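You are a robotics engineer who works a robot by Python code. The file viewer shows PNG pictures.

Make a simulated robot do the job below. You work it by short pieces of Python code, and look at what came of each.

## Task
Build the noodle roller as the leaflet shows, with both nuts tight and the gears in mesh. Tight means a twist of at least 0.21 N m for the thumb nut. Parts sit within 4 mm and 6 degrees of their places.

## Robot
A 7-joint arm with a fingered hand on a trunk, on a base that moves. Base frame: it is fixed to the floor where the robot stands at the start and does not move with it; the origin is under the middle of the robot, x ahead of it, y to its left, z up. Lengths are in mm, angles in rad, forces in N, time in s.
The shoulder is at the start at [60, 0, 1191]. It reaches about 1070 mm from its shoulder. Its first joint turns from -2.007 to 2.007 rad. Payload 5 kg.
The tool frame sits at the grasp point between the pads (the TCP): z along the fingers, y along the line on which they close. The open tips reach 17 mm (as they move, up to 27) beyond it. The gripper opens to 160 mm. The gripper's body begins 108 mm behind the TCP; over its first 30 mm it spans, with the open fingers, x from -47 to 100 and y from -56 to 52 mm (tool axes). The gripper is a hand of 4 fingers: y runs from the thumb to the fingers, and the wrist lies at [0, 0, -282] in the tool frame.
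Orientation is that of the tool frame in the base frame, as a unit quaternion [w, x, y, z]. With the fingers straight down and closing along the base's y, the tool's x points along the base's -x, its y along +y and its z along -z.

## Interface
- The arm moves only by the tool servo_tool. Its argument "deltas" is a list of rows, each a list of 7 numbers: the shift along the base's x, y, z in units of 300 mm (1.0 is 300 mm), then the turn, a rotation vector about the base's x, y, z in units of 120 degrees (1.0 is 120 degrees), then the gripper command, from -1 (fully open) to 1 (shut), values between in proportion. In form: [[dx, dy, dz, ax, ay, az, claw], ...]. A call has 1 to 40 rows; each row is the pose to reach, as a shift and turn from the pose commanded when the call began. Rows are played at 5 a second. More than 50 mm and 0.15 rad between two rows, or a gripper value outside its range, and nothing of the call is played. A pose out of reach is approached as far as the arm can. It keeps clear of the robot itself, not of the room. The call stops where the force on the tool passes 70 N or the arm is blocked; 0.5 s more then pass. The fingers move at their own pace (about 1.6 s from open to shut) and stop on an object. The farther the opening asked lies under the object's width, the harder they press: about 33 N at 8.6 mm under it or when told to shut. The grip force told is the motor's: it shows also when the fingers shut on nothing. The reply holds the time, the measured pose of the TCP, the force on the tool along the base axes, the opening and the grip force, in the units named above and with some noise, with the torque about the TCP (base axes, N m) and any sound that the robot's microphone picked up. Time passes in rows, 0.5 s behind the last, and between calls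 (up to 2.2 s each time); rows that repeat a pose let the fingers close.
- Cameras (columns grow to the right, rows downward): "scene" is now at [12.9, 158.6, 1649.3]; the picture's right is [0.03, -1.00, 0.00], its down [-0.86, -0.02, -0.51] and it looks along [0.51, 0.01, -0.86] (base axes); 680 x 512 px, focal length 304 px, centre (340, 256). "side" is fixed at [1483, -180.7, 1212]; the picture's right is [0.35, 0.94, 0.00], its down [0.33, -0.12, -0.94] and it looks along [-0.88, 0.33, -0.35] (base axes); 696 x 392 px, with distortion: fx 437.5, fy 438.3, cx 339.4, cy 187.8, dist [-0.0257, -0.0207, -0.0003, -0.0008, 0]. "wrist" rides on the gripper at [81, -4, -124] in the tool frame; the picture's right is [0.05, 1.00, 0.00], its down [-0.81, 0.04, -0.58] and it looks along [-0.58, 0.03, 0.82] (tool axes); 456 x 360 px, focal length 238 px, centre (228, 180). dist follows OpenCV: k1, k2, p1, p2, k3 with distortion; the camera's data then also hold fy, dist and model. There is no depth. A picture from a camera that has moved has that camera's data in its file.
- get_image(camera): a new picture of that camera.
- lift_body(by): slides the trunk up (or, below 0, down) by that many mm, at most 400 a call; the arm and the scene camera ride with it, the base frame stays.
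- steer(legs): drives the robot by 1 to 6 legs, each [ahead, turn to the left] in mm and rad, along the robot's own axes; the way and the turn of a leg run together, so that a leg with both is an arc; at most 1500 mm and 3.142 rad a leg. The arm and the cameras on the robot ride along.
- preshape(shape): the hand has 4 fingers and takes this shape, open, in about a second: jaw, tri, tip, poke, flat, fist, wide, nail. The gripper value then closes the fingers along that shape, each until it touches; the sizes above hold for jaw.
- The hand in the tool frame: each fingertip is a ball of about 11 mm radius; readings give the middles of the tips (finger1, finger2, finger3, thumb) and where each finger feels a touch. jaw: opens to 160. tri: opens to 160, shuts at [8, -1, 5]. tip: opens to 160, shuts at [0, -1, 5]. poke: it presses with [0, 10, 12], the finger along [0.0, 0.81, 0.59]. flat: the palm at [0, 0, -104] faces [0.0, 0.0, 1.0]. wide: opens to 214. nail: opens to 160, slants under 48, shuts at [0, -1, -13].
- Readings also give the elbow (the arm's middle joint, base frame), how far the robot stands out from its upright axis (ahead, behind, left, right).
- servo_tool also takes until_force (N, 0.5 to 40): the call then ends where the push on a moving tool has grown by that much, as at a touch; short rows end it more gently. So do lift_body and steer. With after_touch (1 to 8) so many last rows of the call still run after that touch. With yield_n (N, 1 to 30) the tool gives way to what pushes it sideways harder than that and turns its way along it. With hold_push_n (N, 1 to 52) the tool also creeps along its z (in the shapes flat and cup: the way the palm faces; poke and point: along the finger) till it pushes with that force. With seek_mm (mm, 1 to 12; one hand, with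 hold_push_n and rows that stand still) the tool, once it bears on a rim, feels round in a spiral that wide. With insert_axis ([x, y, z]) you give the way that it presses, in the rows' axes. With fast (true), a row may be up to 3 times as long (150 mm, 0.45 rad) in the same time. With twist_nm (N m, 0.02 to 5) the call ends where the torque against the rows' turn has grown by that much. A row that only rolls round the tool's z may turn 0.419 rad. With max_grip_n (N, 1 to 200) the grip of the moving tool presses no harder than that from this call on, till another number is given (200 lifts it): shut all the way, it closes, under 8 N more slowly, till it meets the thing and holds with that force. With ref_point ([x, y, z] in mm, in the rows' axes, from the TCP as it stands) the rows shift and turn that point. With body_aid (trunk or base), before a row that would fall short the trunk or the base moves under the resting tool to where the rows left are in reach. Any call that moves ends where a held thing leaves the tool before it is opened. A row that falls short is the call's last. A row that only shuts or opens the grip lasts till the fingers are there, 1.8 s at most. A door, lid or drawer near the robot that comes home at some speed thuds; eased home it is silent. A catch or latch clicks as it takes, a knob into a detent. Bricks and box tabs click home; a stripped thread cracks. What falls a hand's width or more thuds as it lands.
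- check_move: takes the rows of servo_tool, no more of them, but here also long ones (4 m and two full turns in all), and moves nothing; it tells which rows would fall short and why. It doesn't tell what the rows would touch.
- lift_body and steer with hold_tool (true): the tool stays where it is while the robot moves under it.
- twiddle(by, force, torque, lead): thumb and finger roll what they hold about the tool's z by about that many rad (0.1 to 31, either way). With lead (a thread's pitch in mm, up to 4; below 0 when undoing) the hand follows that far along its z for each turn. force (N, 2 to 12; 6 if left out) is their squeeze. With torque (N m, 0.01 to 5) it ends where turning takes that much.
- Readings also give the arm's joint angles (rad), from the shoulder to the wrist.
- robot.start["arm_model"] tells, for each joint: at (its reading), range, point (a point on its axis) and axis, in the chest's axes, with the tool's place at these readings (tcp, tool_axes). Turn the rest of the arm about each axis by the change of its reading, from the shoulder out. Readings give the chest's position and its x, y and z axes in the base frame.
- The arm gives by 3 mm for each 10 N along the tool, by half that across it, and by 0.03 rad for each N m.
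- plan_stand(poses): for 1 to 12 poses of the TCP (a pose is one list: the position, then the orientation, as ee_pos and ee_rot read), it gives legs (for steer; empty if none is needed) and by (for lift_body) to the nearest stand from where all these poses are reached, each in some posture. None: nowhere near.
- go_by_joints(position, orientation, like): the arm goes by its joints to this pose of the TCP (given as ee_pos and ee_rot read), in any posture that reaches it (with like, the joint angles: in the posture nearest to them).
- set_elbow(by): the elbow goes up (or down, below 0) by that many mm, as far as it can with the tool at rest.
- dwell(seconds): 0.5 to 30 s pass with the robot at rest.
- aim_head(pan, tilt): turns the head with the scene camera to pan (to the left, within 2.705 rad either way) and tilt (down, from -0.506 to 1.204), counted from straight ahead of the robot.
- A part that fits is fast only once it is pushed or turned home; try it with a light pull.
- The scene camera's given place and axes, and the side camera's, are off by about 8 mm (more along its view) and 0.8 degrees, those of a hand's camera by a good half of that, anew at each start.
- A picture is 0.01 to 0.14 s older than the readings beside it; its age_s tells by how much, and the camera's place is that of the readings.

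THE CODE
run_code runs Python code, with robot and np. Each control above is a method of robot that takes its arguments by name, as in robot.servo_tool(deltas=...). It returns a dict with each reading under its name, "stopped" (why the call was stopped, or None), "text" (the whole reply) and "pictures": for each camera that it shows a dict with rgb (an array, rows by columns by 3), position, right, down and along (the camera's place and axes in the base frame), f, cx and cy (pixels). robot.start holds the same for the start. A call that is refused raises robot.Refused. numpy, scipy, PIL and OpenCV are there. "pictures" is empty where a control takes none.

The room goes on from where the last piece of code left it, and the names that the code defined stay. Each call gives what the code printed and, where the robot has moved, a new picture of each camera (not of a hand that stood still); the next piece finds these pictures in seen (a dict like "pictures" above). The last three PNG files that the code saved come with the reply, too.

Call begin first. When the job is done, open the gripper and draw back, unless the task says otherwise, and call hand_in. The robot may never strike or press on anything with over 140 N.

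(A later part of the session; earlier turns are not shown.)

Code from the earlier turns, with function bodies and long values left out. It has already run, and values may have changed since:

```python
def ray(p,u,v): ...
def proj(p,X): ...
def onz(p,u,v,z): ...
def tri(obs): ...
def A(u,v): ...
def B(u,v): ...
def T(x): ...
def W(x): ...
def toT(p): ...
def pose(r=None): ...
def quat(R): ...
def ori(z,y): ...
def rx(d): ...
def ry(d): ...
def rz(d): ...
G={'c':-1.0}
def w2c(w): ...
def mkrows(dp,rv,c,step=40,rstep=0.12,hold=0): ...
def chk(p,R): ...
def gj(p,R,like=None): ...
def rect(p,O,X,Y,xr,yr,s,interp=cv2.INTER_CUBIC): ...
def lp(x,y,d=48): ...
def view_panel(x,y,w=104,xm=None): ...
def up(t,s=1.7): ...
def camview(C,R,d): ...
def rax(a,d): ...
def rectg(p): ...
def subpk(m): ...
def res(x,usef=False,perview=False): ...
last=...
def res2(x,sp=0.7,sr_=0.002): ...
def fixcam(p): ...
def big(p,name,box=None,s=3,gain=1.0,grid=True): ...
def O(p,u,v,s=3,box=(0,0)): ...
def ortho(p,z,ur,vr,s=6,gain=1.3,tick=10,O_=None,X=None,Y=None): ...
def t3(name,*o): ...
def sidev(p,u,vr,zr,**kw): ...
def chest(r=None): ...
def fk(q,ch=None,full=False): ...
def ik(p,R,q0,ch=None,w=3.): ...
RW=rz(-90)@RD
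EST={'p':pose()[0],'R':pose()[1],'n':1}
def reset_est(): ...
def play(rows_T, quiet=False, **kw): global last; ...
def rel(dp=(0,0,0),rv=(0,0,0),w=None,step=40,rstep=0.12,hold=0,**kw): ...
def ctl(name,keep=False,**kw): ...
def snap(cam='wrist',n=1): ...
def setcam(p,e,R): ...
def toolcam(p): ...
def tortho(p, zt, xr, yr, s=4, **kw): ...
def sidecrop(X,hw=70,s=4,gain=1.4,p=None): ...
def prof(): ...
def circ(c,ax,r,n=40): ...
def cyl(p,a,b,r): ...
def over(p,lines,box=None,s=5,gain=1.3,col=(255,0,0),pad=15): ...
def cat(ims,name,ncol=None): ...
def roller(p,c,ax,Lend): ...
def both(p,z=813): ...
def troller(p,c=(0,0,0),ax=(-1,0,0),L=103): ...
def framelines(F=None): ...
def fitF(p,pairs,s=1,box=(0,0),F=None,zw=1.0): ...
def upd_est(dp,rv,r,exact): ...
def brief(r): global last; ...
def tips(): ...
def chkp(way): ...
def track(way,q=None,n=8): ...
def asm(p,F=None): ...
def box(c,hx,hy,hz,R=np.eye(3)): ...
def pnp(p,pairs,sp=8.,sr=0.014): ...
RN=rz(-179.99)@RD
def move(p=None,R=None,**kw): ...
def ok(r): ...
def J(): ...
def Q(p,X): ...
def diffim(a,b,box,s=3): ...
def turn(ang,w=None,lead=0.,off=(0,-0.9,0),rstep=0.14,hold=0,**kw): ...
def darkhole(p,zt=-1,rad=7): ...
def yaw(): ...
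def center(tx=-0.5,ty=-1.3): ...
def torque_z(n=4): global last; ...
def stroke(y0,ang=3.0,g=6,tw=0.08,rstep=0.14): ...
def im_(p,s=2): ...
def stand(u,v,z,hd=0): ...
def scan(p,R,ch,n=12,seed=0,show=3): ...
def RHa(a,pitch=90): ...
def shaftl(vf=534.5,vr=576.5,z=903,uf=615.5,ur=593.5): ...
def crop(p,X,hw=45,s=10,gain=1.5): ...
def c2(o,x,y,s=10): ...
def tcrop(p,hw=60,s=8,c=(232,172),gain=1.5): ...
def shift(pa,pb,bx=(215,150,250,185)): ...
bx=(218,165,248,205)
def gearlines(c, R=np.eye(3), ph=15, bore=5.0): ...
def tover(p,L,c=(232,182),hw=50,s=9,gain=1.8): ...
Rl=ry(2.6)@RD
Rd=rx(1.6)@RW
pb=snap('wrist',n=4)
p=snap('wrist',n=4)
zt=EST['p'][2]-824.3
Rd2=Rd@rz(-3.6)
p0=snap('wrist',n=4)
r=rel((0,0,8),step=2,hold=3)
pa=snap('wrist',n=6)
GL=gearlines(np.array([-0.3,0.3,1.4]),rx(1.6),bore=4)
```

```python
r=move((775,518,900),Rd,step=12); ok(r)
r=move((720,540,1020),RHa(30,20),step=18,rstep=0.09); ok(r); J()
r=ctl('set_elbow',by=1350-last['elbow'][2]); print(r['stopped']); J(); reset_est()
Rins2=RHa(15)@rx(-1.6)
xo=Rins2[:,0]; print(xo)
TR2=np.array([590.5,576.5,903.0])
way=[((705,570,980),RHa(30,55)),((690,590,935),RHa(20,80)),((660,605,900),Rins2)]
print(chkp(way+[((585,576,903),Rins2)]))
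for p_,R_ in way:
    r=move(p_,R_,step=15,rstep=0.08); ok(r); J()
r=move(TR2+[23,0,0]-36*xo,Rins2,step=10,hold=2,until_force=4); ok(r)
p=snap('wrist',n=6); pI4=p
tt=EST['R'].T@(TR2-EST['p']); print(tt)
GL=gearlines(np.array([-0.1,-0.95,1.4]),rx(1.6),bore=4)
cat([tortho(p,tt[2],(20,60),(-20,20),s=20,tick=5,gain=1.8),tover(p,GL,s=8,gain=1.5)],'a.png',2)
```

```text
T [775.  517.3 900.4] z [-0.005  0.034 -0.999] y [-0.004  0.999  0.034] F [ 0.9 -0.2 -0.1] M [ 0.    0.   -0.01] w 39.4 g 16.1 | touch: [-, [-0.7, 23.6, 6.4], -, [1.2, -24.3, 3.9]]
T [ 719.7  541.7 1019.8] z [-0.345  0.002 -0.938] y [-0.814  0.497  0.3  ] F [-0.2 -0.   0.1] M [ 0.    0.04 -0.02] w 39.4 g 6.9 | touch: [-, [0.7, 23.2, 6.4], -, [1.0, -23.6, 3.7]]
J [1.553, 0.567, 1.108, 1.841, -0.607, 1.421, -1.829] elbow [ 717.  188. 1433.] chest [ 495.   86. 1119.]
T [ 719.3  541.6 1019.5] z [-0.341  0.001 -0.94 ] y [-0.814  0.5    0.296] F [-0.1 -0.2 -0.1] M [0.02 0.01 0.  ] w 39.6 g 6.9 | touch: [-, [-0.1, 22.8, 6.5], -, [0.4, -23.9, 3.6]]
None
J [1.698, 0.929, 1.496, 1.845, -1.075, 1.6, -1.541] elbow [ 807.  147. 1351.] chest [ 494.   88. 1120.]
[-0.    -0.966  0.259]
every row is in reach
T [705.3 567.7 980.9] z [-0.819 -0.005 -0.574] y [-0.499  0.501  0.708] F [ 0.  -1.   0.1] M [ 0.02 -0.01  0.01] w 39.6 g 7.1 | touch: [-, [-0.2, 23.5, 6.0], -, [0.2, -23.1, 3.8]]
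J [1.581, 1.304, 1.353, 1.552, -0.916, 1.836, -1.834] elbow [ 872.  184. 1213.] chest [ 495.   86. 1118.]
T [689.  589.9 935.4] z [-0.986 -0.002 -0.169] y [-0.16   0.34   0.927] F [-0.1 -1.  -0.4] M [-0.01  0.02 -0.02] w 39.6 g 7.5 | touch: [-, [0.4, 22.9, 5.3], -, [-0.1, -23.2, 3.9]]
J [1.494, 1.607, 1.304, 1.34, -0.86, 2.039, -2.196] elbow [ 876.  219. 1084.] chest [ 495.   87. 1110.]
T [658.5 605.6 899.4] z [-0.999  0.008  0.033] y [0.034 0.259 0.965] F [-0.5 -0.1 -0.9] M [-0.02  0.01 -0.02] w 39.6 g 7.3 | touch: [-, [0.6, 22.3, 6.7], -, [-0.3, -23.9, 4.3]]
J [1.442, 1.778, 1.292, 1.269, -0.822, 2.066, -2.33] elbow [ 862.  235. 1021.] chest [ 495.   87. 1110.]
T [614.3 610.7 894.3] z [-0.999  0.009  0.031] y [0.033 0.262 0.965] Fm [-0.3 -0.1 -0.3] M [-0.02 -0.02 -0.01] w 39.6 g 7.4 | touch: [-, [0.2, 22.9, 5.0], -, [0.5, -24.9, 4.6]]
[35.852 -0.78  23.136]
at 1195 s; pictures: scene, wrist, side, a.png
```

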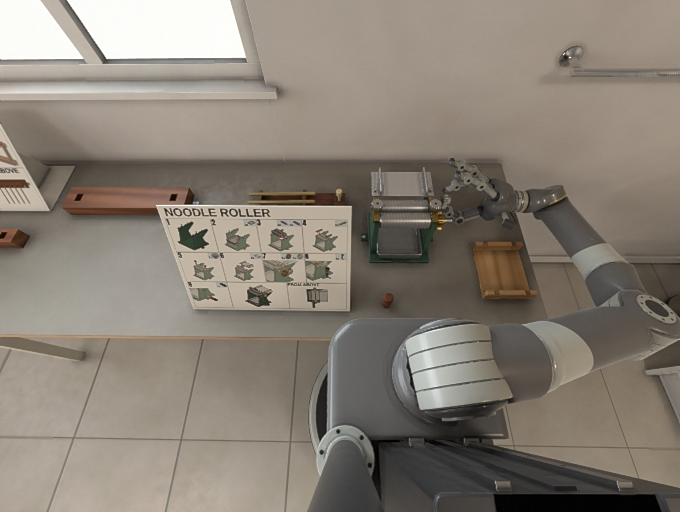

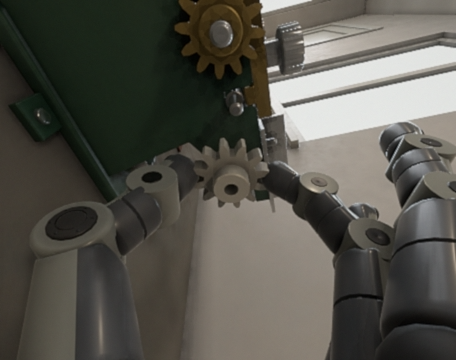

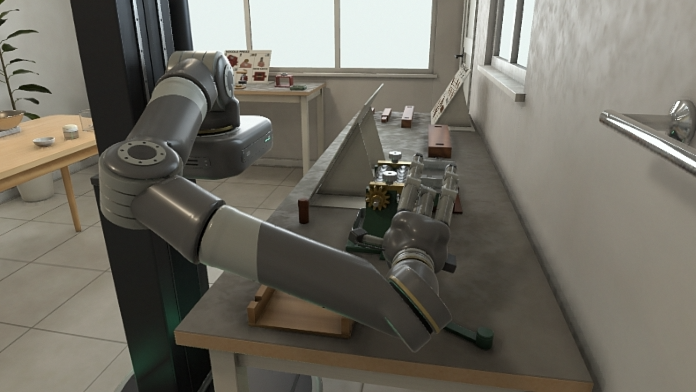

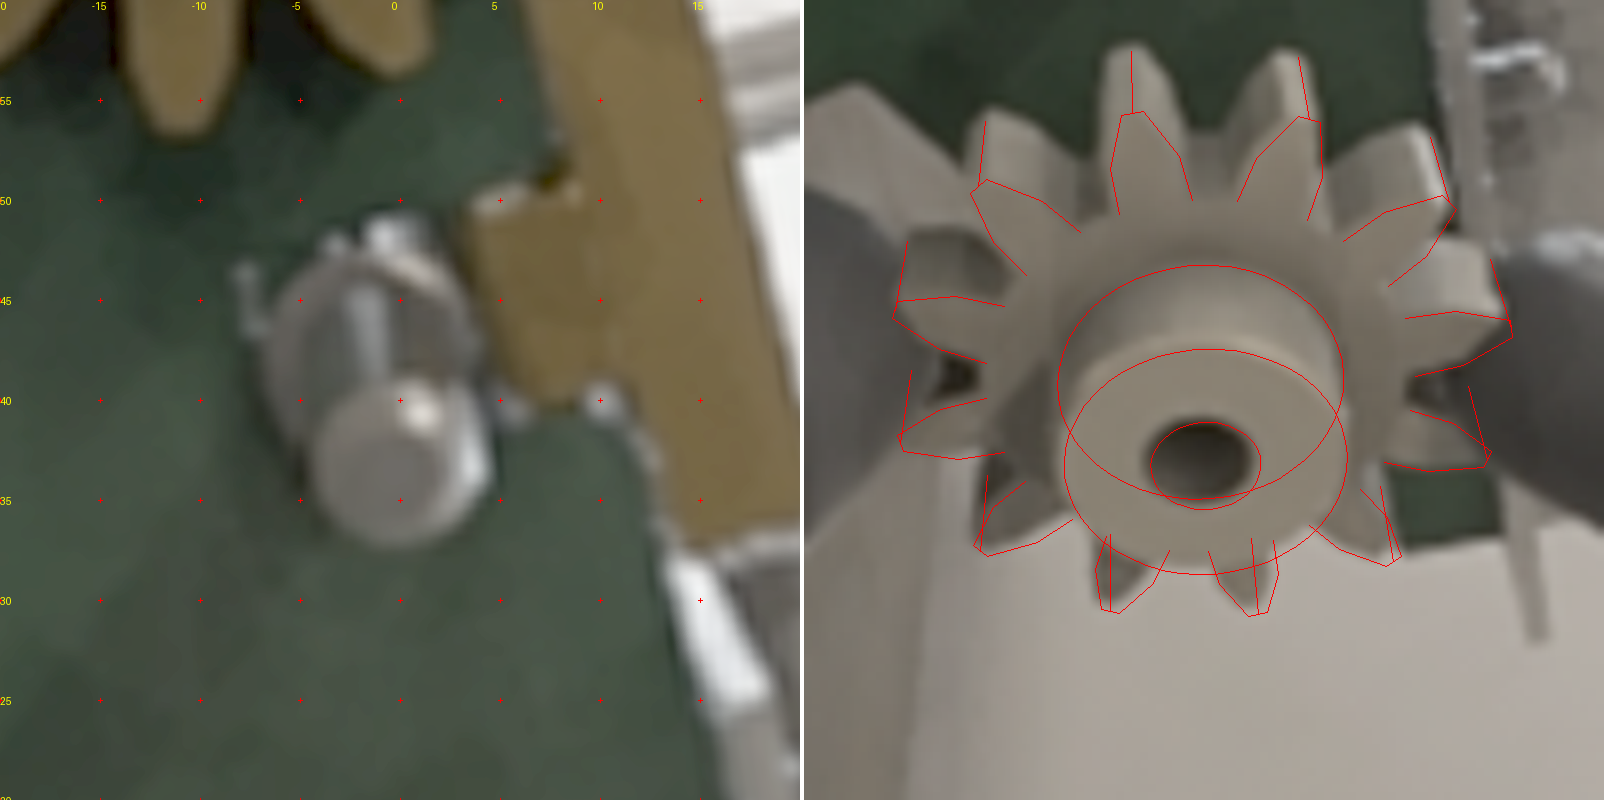

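```python
Rh=RHa(15)
r=rel(36.6*Rh[:,0]+1.8*Rh[:,1],step=8,hold=2,until_force=4,max_grip_n=14); ok(r)
u0=EST['p'][0]
r=rel((-17,0,0),step=1.0,until_force=4)
print(u0-EST['p'][0], r['stopped'])
r=rel(hold=4)
p=snap('wrist',n=6)
cat([tortho(p,11.5,(-10,60),(-35,35),s=12,gain=1.8),tortho(p,13.5,(-10,60),(-35,35),s=12,gain=1.8)],'a.png',2)
```

```text
T [614.8 575.  905.6] z [-1.     0.009  0.03 ] y [0.031 0.26  0.965] Fm [-0.  -0.2  0. ] M [ 0.    0.   -0.03] w 38.3 g 6.3 | touch: [-, [-0.2, 22.7, 6.5], -, [-0.9, -23.7, 5.0]]
T [596.  576.6 905.7] z [-0.999  0.01   0.035] y [0.036 0.26  0.965] F [ 0.  -0.8  0.6] M [ 0.04 -0.   -0.01] w 37.7 g 6.0 | touch: [-, [0.7, 23.7, 5.4], -, [-0.4, -23.6, 4.9]]
17.175978265931462 None
T [596.1 576.7 905.7] z [-0.999  0.01   0.035] y [0.036 0.26  0.965] Fm [ 0.2 -0.1 -0.3] M [0.02 0.01 0.01] w 37.7 g 6.5 | touch: [-, [-0.7, 22.7, 5.8], -, [-0.2, -24.7, 5.4]]
at 1202 s; pictures: scene, wrist, side, a.png
```

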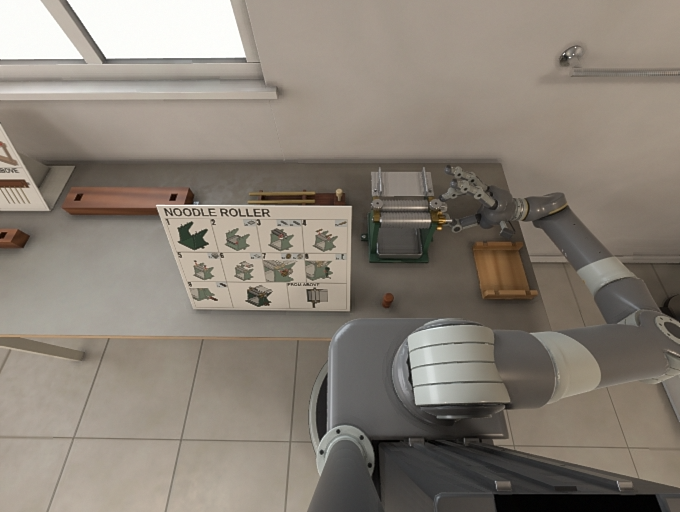

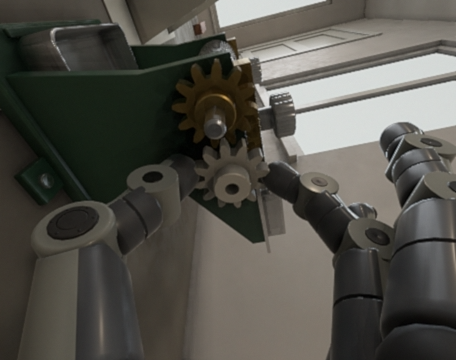

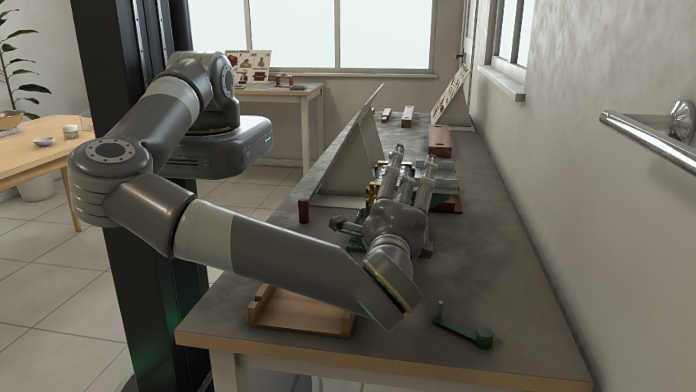

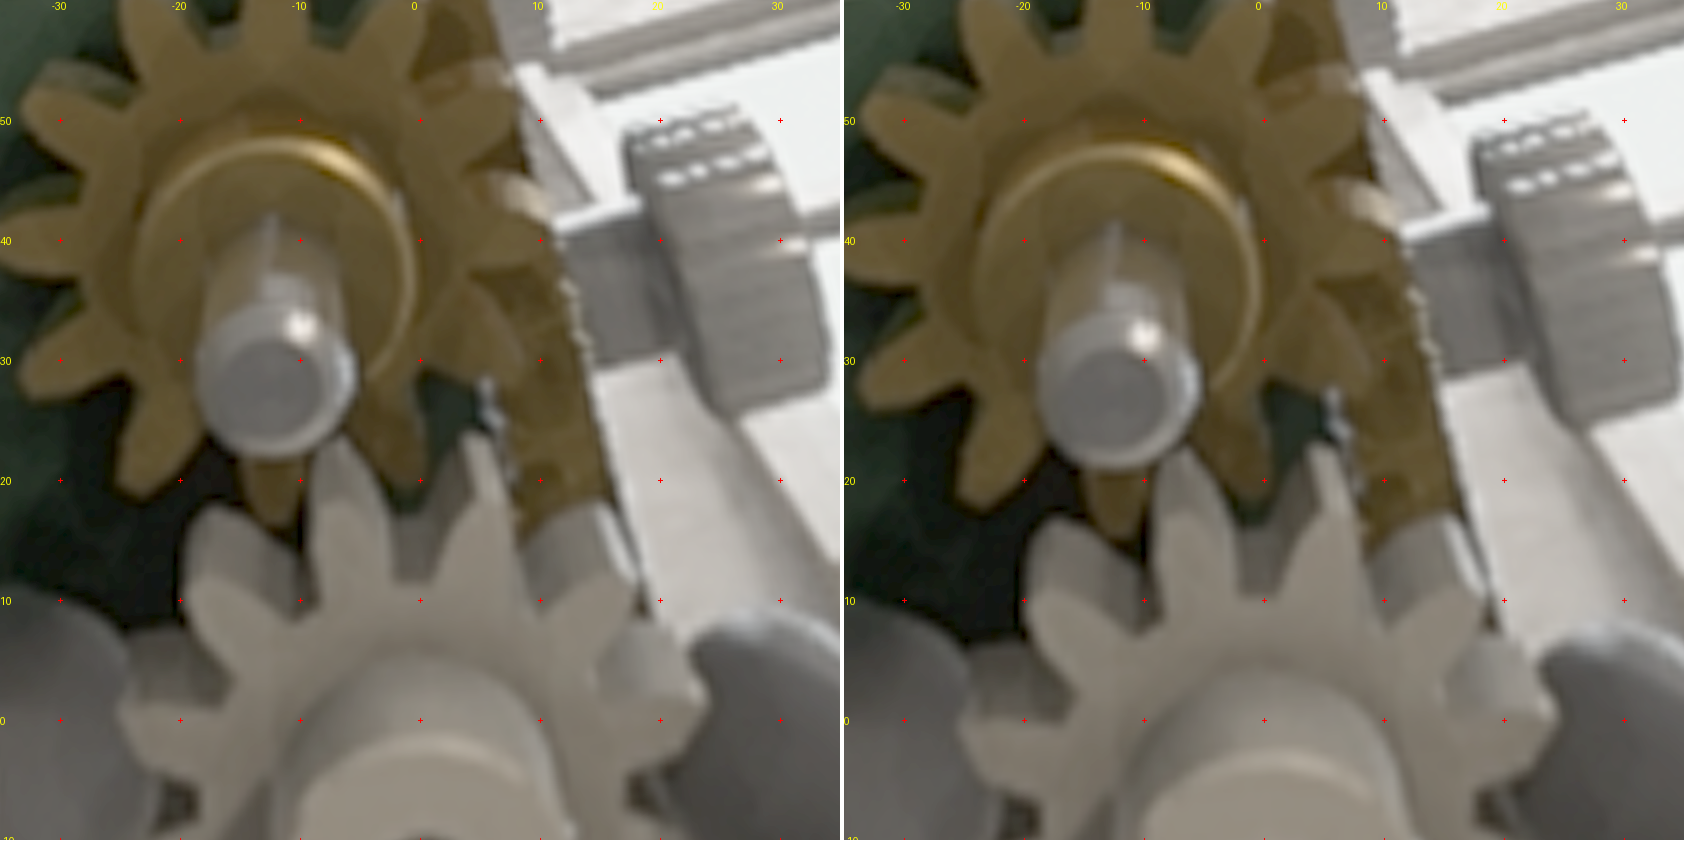

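```python
r=rel((-12,0,0),step=0.8,until_force=5)
print(u0-EST['p'][0], r['stopped'])
r=rel(hold=4)
p=snap('wrist',n=6)
cat([tortho(p,4,(-20,60),(-35,35),s=11,gain=1.8),tover(p,GL,s=8,gain=1.5)],'a.png',2)
```

```text
T [590.1 574.8 904.6] z [-1.     0.01   0.025] y [0.027 0.26  0.965] F [ 0.6 -0.4  0.4] M [ 0.01 -0.01  0.02] w 38.5 g 14.2 | touch: [-, [-0.4, 22.7, 6.4], -, [0.3, -24.2, 5.0]] / stopped in row 13: force
23.79229383055906 stopped in row 13: the force on the tool changed by as much as was asked; the commanded pose now lies on the row's line, as far along as the tool got
T [590.3 574.8 904.6] z [-1.     0.01   0.025] y [0.027 0.26  0.965] Fm [ 0.4 -0.3  0.6] M [ 0.03 -0.01  0.01] w 39.2 g 6.5 | touch: [-, [0.7, 23.2, 5.5], -, [-0.4, -25.1, 6.5]]
at 1206 s; pictures: scene, wrist, side, a.png
```

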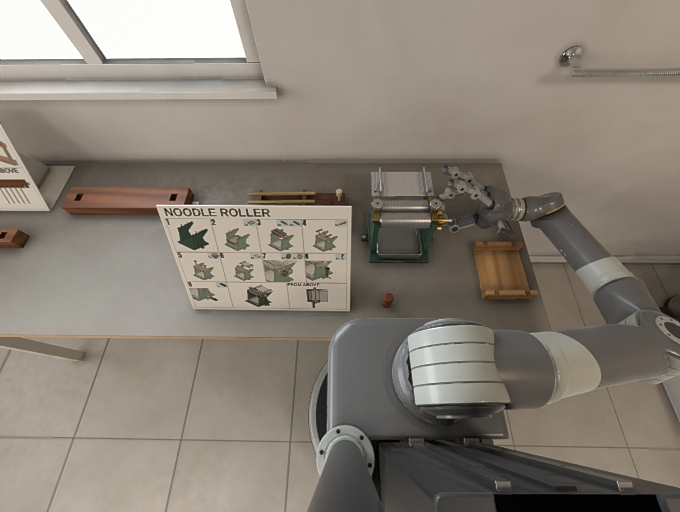

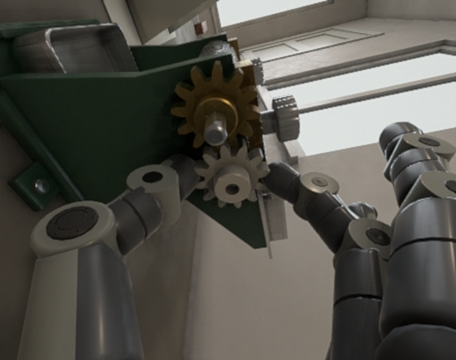

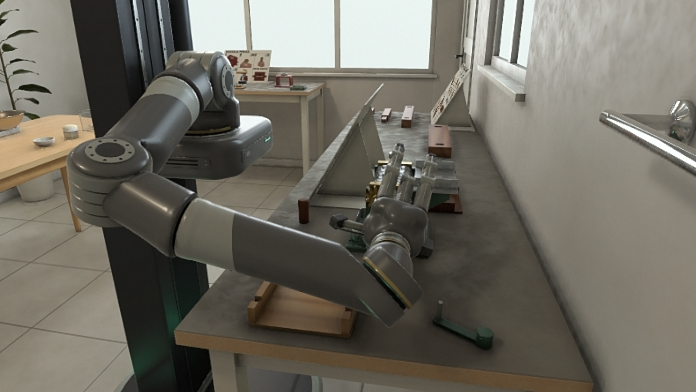

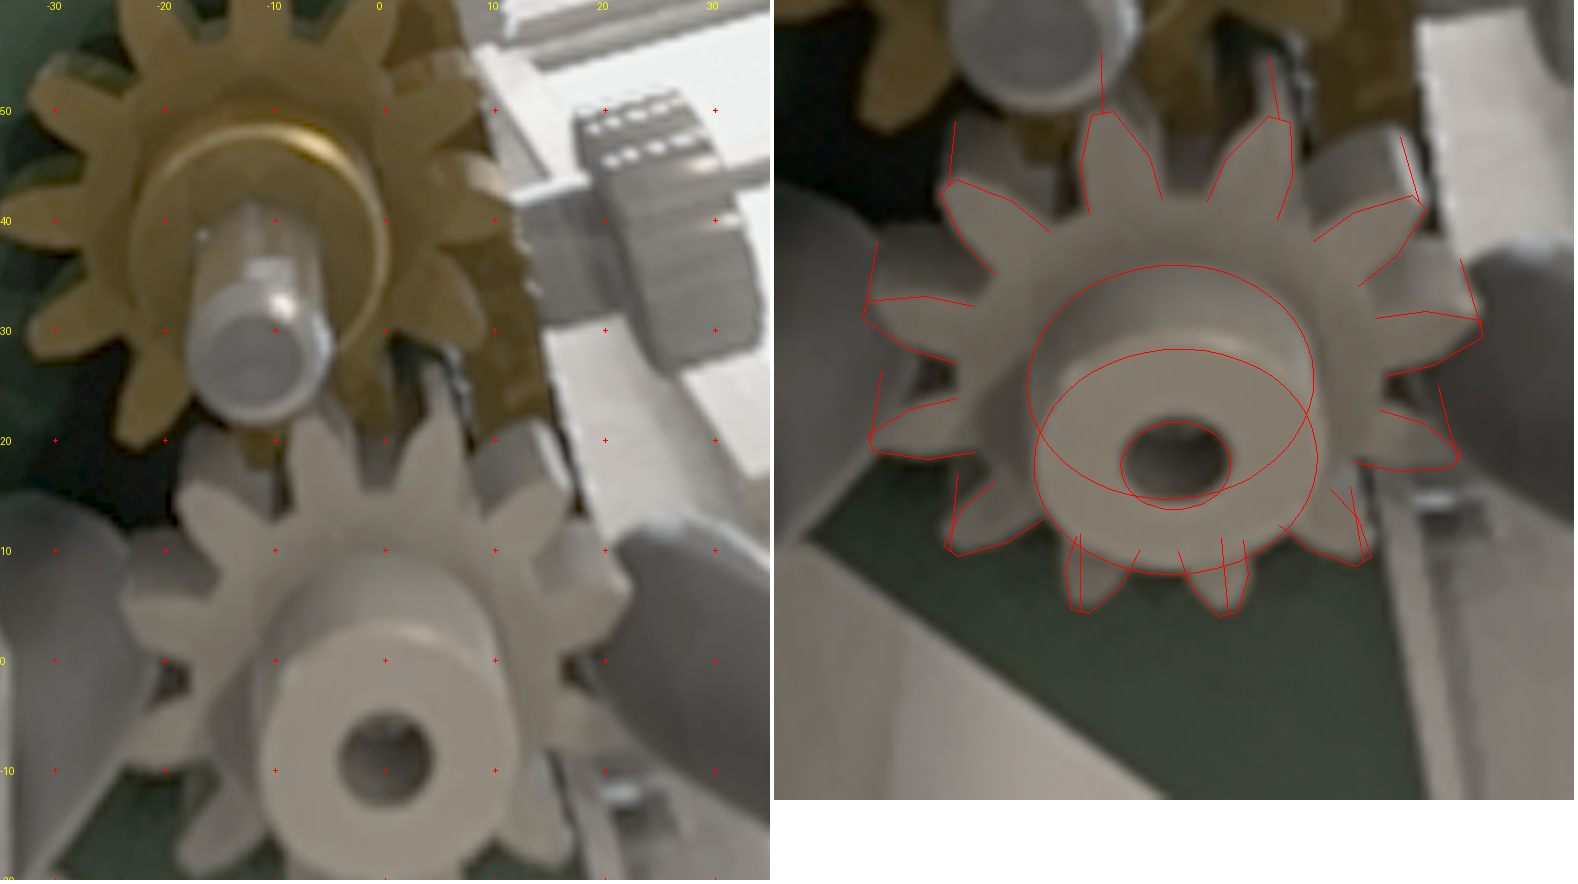

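```python
r=rel((0.5,0,0),hold=1)
r=rel(w=46,hold=3)
r=rel(w=52,hold=2)
r=rel((21,0,0),step=4,hold=1); ok(r)
r=rel(-1.2*Rh[:,1],w=26,hold=6)
p=snap('wrist',n=4)
a=tover(p,gearlines(np.array([-0.1,0,23.4]),rx(1.6),bore=4),s=7,c=(232,150),hw=60)
cat([a],'b.png',1)
```

```text
T [590.3 574.8 904.6] z [-1.     0.01   0.025] y [0.027 0.26  0.965] F [1.2 1.2 0.6] M [-0.01 -0.04  0.01] w 39.2 g 6.6 | touch: [-, [0.4, 23.0, 5.8], -, [-0.4, -25.3, 6.1]]
T [590.5 574.9 904.6] z [-1.     0.01   0.024] y [0.026 0.258 0.966] Fm [ 0.8 -0.1  0.3] M [ 0.02 -0.03  0.  ] w 45.5 g 0.1 | touch: [-, -, -, [-0.2, -40.5, 18.7]]
T [590.1 575.  904.5] z [-1.     0.01   0.025] y [0.027 0.26  0.965] Fm [ 0.6 -0.3  0.3] M [-0.01 -0.01  0.05] w 51.5 g 0.1 | 
T [611.6 576.2 906.1] z [-1.     0.01   0.025] y [0.027 0.26  0.965] F [0.7 0.4 0.3] M [ 0.01  0.03 -0.02] w 51.0 g 0.2 | 
T [611.2 575.9 903.6] z [-1.     0.01   0.025] y [0.027 0.26  0.965] Fm [ 0.4 -0.2  0.2] M [-0.01  0.01  0.03] w 24.1 g 0.0 |
at 1213 s; pictures: scene, wrist, side, b.png
```

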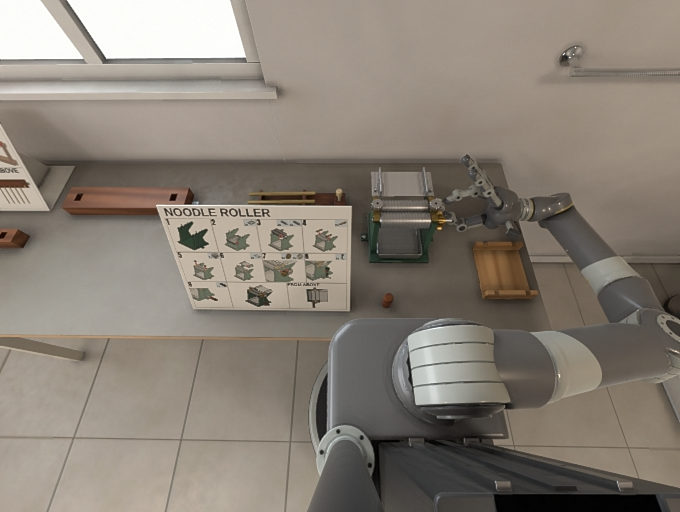

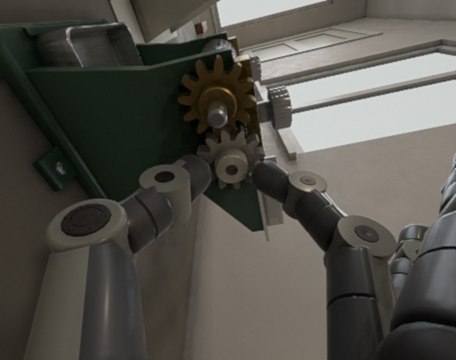

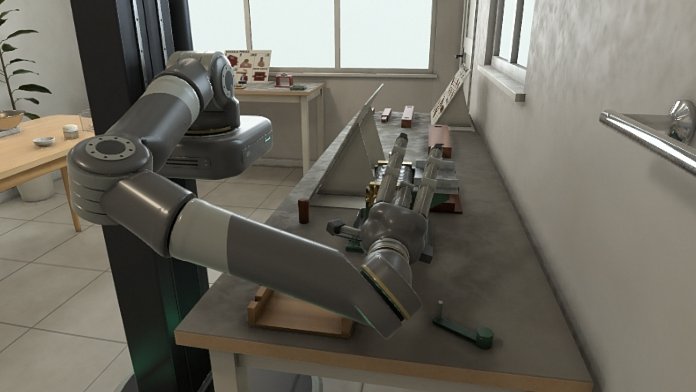

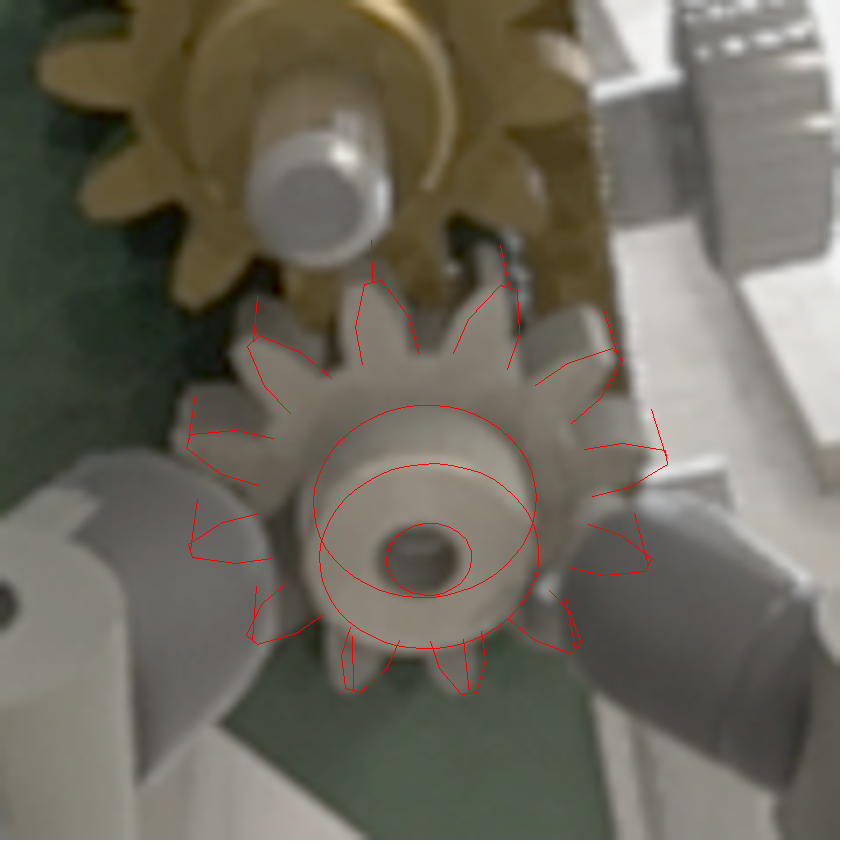

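```python
r=rel((10,0,0),step=5,hold=1)
r=rel(w=1.5,hold=6)
u1=EST['p'][0]
r=rel((-18,0,0),step=0.8,until_force=8)
print(u1-EST['p'][0], r['stopped'])
r=rel(hold=3)
p=snap('wrist',n=4)
cat([tortho(p,EST['p'][0]-582,(-20,70),(-40,40),s=10,gain=1.8)],'b.png',1)
```

```text
T [621.2 575.4 903.4] z [-1.     0.01   0.025] y [0.027 0.26  0.965] F [-0.4 -0.   1. ] M [ 0.01 -0.    0.  ] w 24.1 g 0.2 | 
T [620.8 575.4 903.6] z [-1.     0.01   0.025] y [0.027 0.26  0.965] Fm [ 0.  -0.1 -0.1] M [ 0.01 -0.01  0.  ] w 0.1 g 13.8 | 
T [611.2 575.9 904.3] z [-1.     0.011  0.029] y [0.031 0.258 0.966] F [ 3.4  0.  -0.2] M [ 0.01 -0.    0.  ] w 0.1 g 13.8 | heard: snap / stopped in row 20: force
10.083237279645004 stopped in row 20: the force on the tool changed by as much as was asked; the commanded pose now lies on the row's line, as far along as the tool got
T [611.2 575.9 904.2] z [-1.     0.011  0.028] y [0.03  0.259 0.965] Fm [ 3.3 -0.4 -0.2] M [0.01 0.02 0.03] w 0.1 g 14.0 |
at 1221 s; pictures: scene, wrist, side, b.png
```

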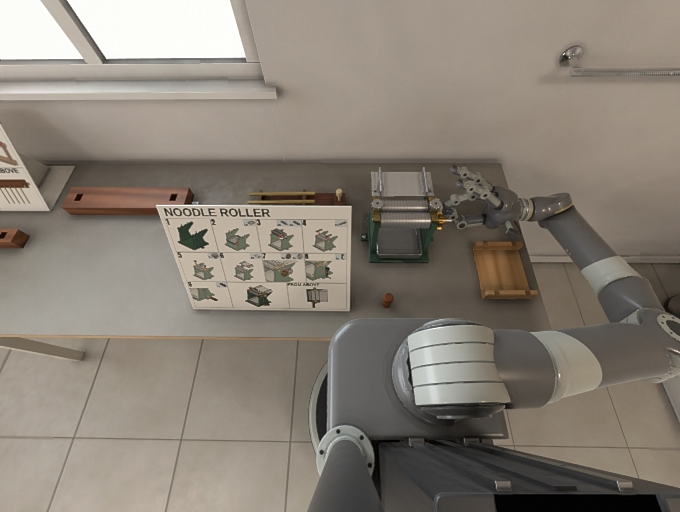

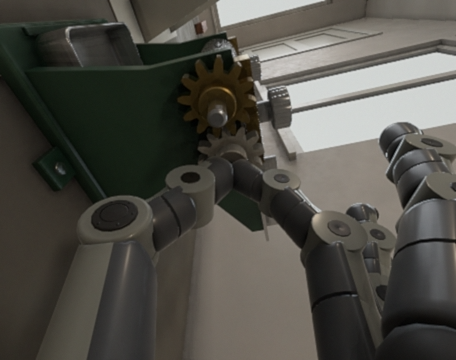

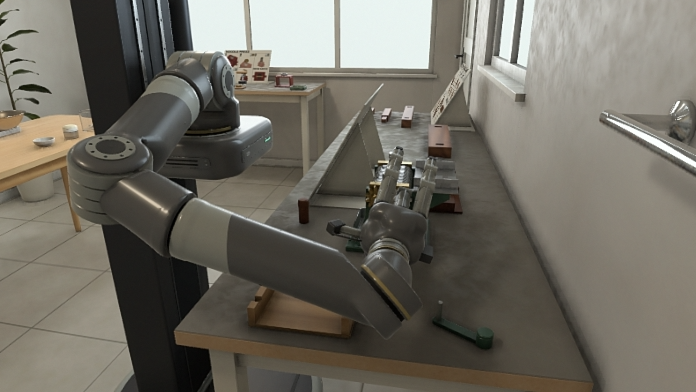

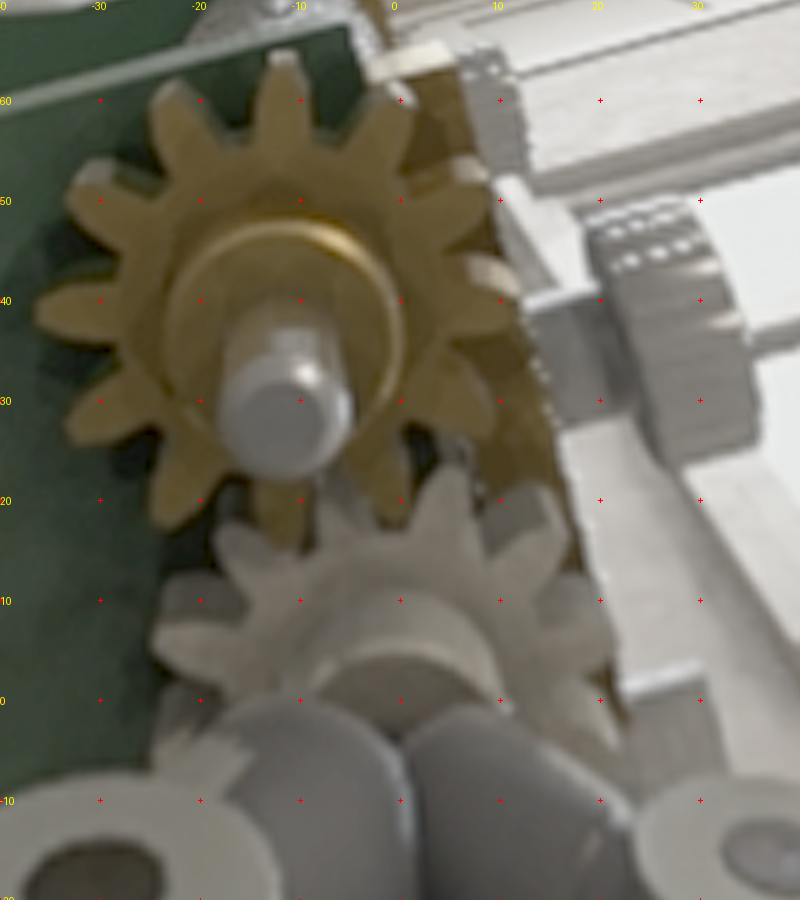

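```python
r=rel((30,0,0),step=8,w=40); ok(r)
r=move((660,590,895),RHa(15),w=90,step=10,hold=2); ok(r); J()
p=snap('wrist',n=6); pMesh=p
cat([sidev(p,582,(495,615),(865,945),s=12)],'a.png',1)
way=[((680,570,930),RHa(30,80)),((700,545,980),RHa(30,55)),((700,550,1040),RHa(30,20))]
for p_,R_ in way:
    r=move(p_,R_,step=30,w=40,quiet=True); ok(r)
r=ctl('set_elbow',by=110); J(); reset_est()
r=move((740,620,980),RW,step=30); ok(r); J()
r=move((795,680,880),RW,step=20,hold=2); ok(r); J()
pC1=snap('wrist',n=4)
cat([ortho(pC1,785,(750,850),(630,750),s=8),ortho(pC1,799,(750,850),(630,750),s=8)],'b.png',2)
cat([sidecrop((800,690,795),45,10)],'c.png',1)
```

```text
T [640.9 575.4 902.3] z [-1.     0.011  0.028] y [0.03  0.259 0.965] F [ 0.2 -0.6  0.1] M [ 0.03 -0.01  0.01] w 38.5 g 0.1 | 
T [659.6 589.9 894.5] z [-1.    -0.006  0.001] y [-0.001  0.259  0.966] Fm [0.3 0.1 0. ] M [-0.03  0.02  0.01] w 88.9 g 0.0 | 
J [1.466, 1.749, 1.262, 1.311, -0.826, 2.054, -2.342] elbow [ 863.  228. 1029.] chest [ 495.   88. 1110.]
T [ 699.2  549.1 1040.8] z [-0.347 -0.002 -0.938] y [-0.813  0.5    0.299] F [-0.5  0.4  1. ] M [-0.02 -0.   -0.02] w 38.4 g 0.1 | 
J [1.192, 0.346, 0.642, 1.829, -0.316, 1.45, -2.056] elbow [ 633.  230. 1471.] chest [ 495.   86. 1116.]
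T [742.  621.4 979.1] z [ 0.004 -0.005 -1.   ] y [ 0.002  1.    -0.005] F [-1.1  0.1 -0.3] M [ 0.02 -0.01  0.04] w 38.4 g 0.0 | 
J [0.757, 0.429, 0.335, 1.772, -0.485, 1.14, -0.646] elbow [ 618.  297. 1451.] chest [ 495.   85. 1116.]
T [795.6 680.7 880.4] z [ 0.004  0.001 -1.   ] y [-0.002  1.     0.001] Fm [0.7 0.4 0. ] M [-0.    0.06  0.01] w 38.4 g 0.0 | 
J [0.717, 0.733, 0.278, 1.545, -0.522, 1.049, -0.627] elbow [ 673.  373. 1378.] chest [ 495.   85. 1116.]
at 1234 s; pictures: scene, wrist, side, a.png, b.png, c.png
```

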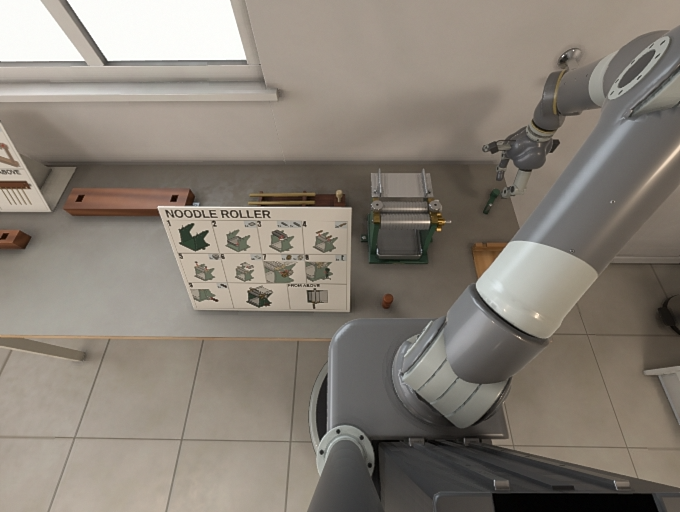

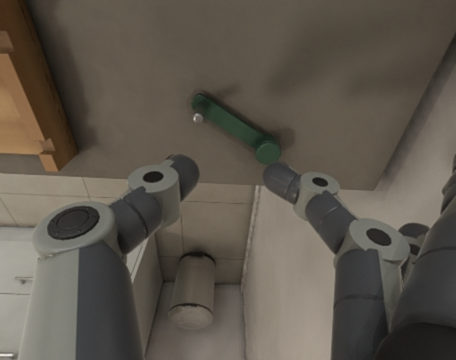

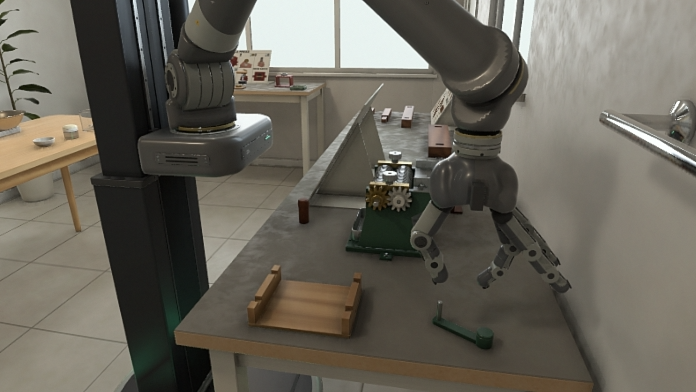

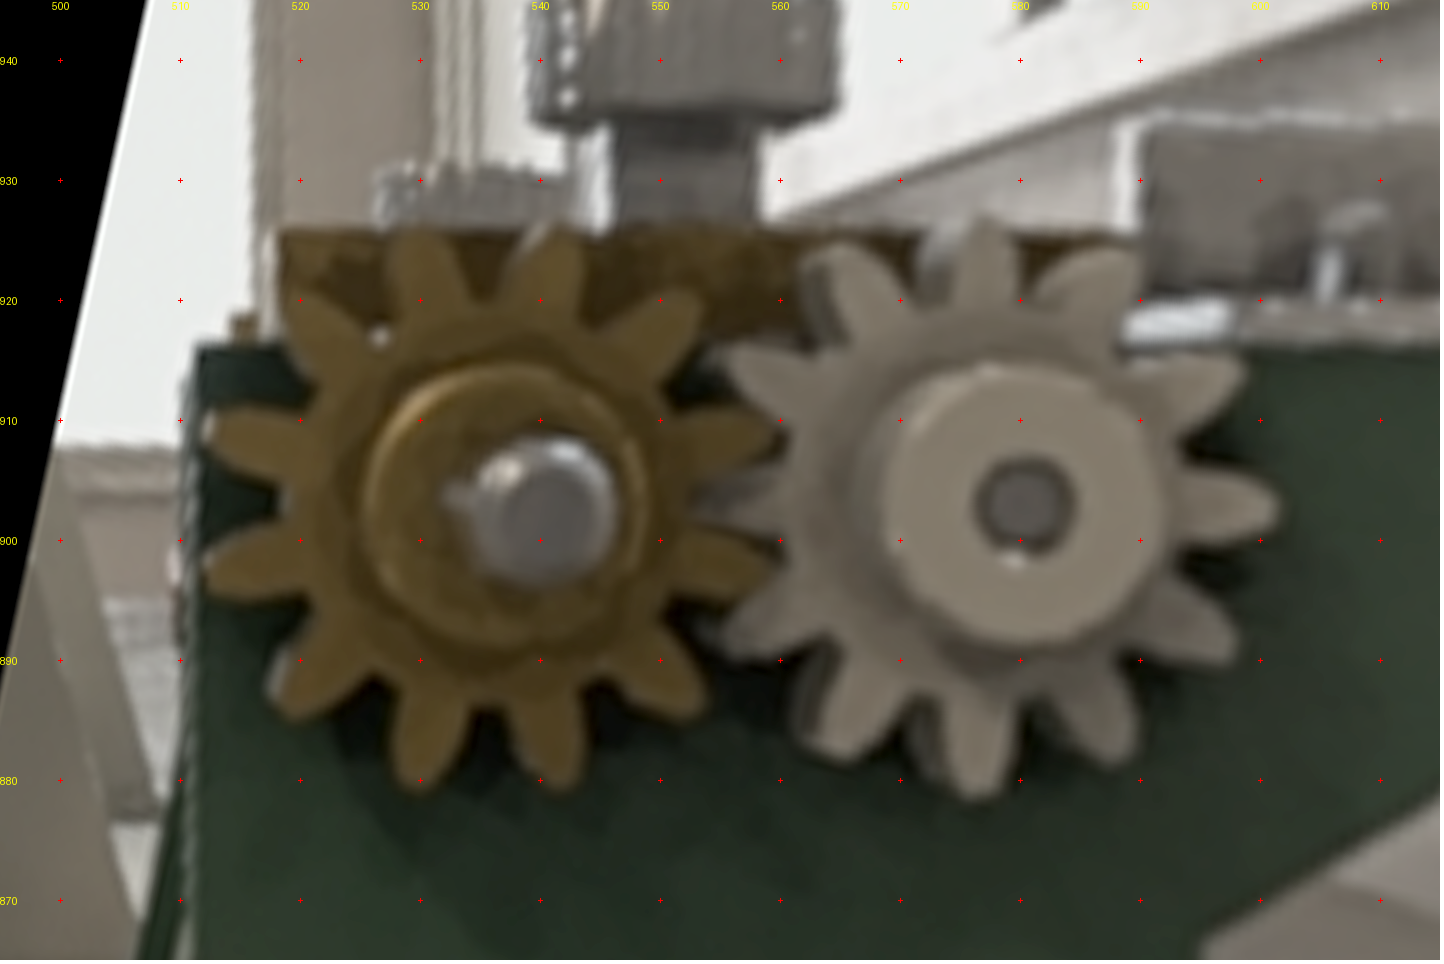

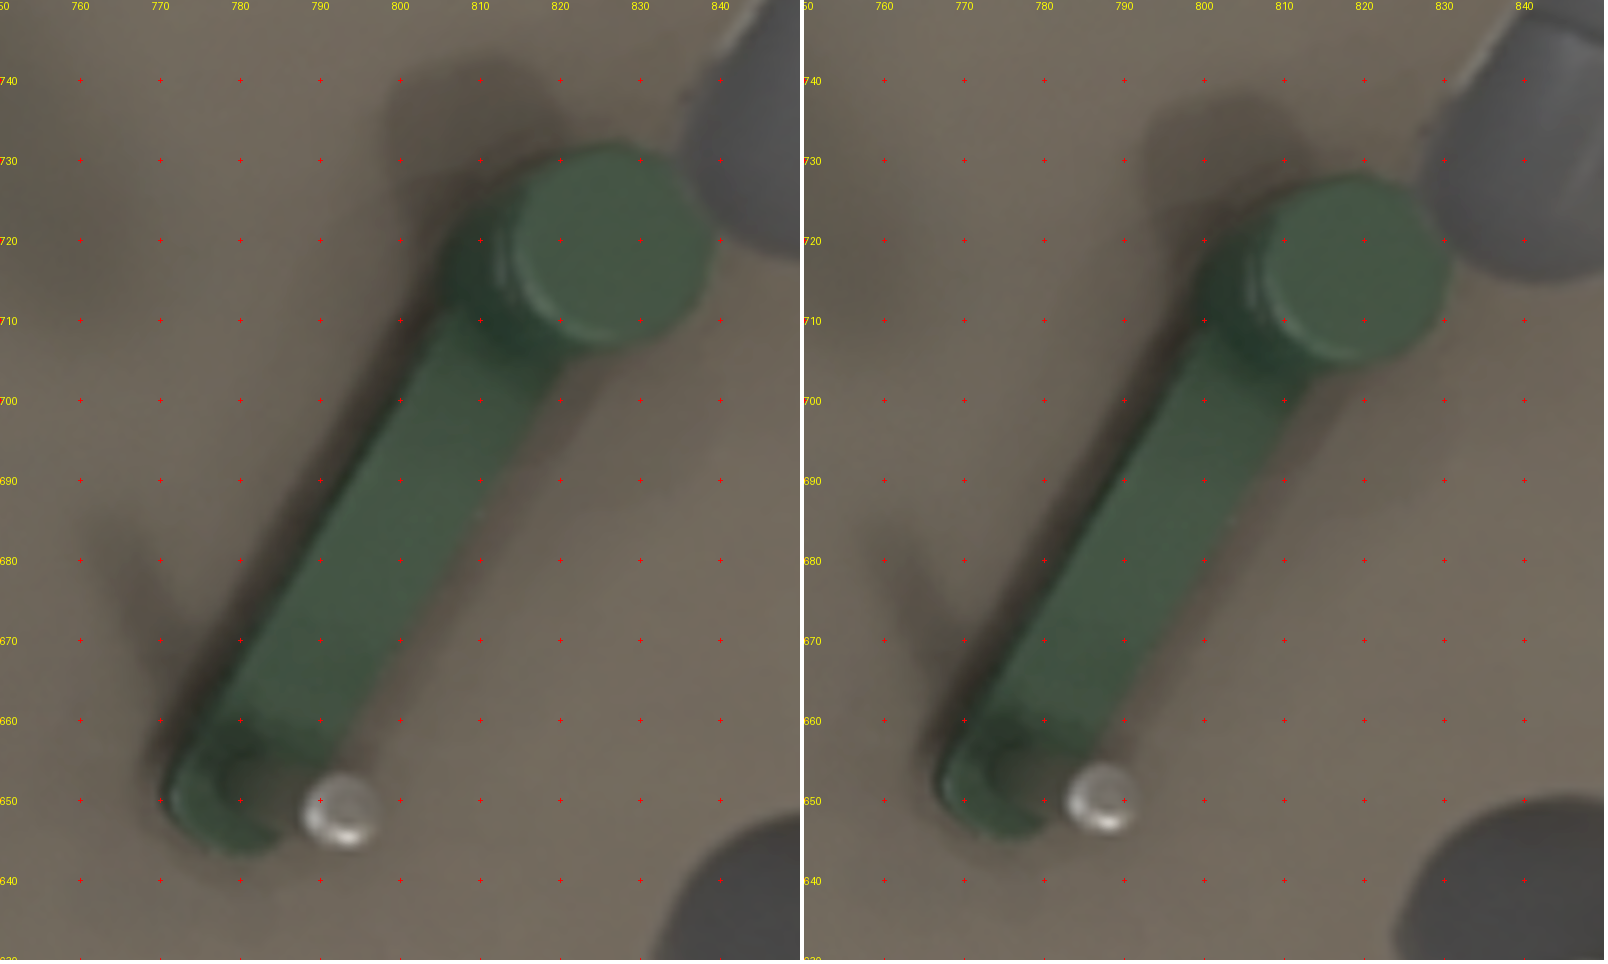

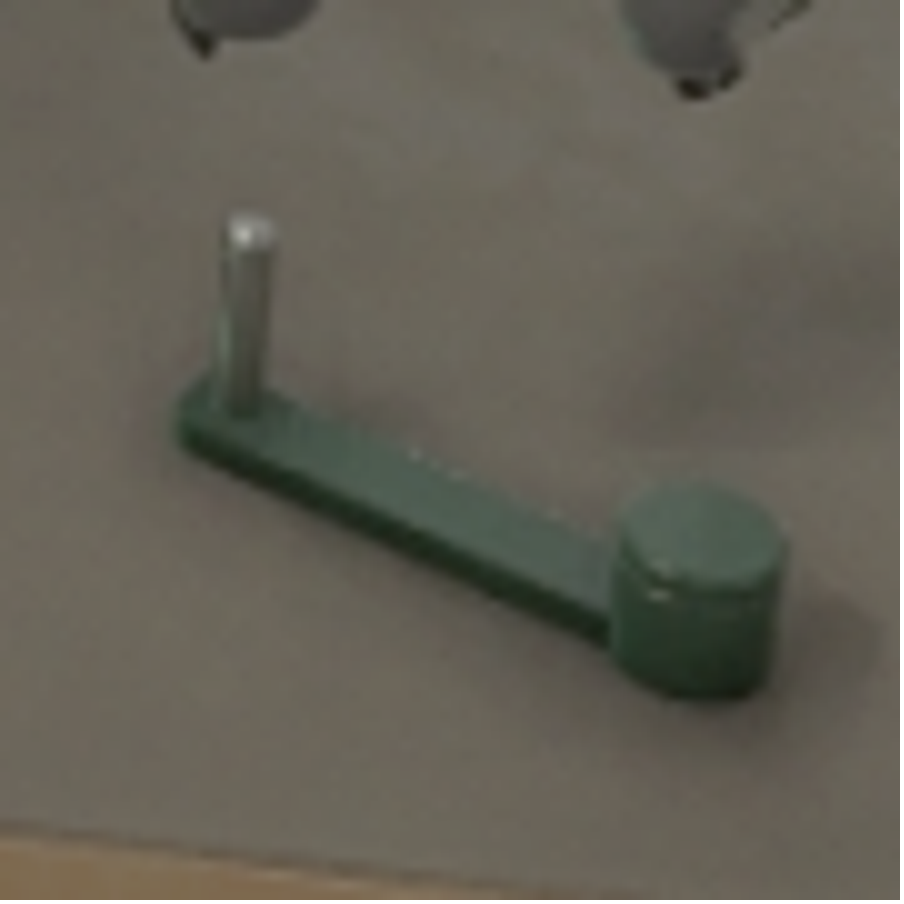

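```python
Rc=rz(-119.9)@RW@rx(-2.5)
print(chkp([((795,680,880),RN),((800,690,870),Rc),((818,716,800),Rc)]))
r=move((795,680,880),RN,step=20); ok(r)
r=move((805,695,870),Rc,step=20); ok(r); J()
r=move((818.5,716.3,835),Rc,w=36,step=8,hold=2,until_force=4); ok(r); J()
pC2=snap('wrist',n=4)
cat([ortho(pC2,785,(750,850),(630,750),s=8,gain=1.8),ortho(pC2,800,(750,850),(630,750),s=8,gain=1.8)],'b.png',2)
```

```text
every row is in reach
T [793.5 680.8 880.4] z [-0.006  0.001 -1.   ] y [ 1.    -0.001 -0.006] F [-0.2  0.9  0. ] M [-0.05 -0.02  0.01] w 38.4 g 0.0 | 
T [804.4 695.6 870.9] z [ 0.038 -0.021 -0.999] y [ 0.868 -0.495  0.044] F [0.1 0.4 0.4] M [ 0.02 -0.02  0.03] w 38.4 g 0.1 | 
J [0.358, 0.782, -0.22, 1.473, -0.143, 1.056, 1.215] elbow [ 604.  427. 1363.] chest [ 495.   85. 1116.]
T [817.  715.  833.8] z [ 0.038 -0.021 -0.999] y [ 0.868 -0.495  0.044] Fm [ 0.4 -0.2 -0.1] M [ 0.   -0.02  0.02] w 36.2 g 0.0 | 
J [0.374, 0.895, -0.215, 1.363, -0.127, 1.056, 1.213] elbow [ 615.  446. 1326.] chest [ 495.   86. 1116.]
at 1241 s; pictures: scene, wrist, side, b.png
```

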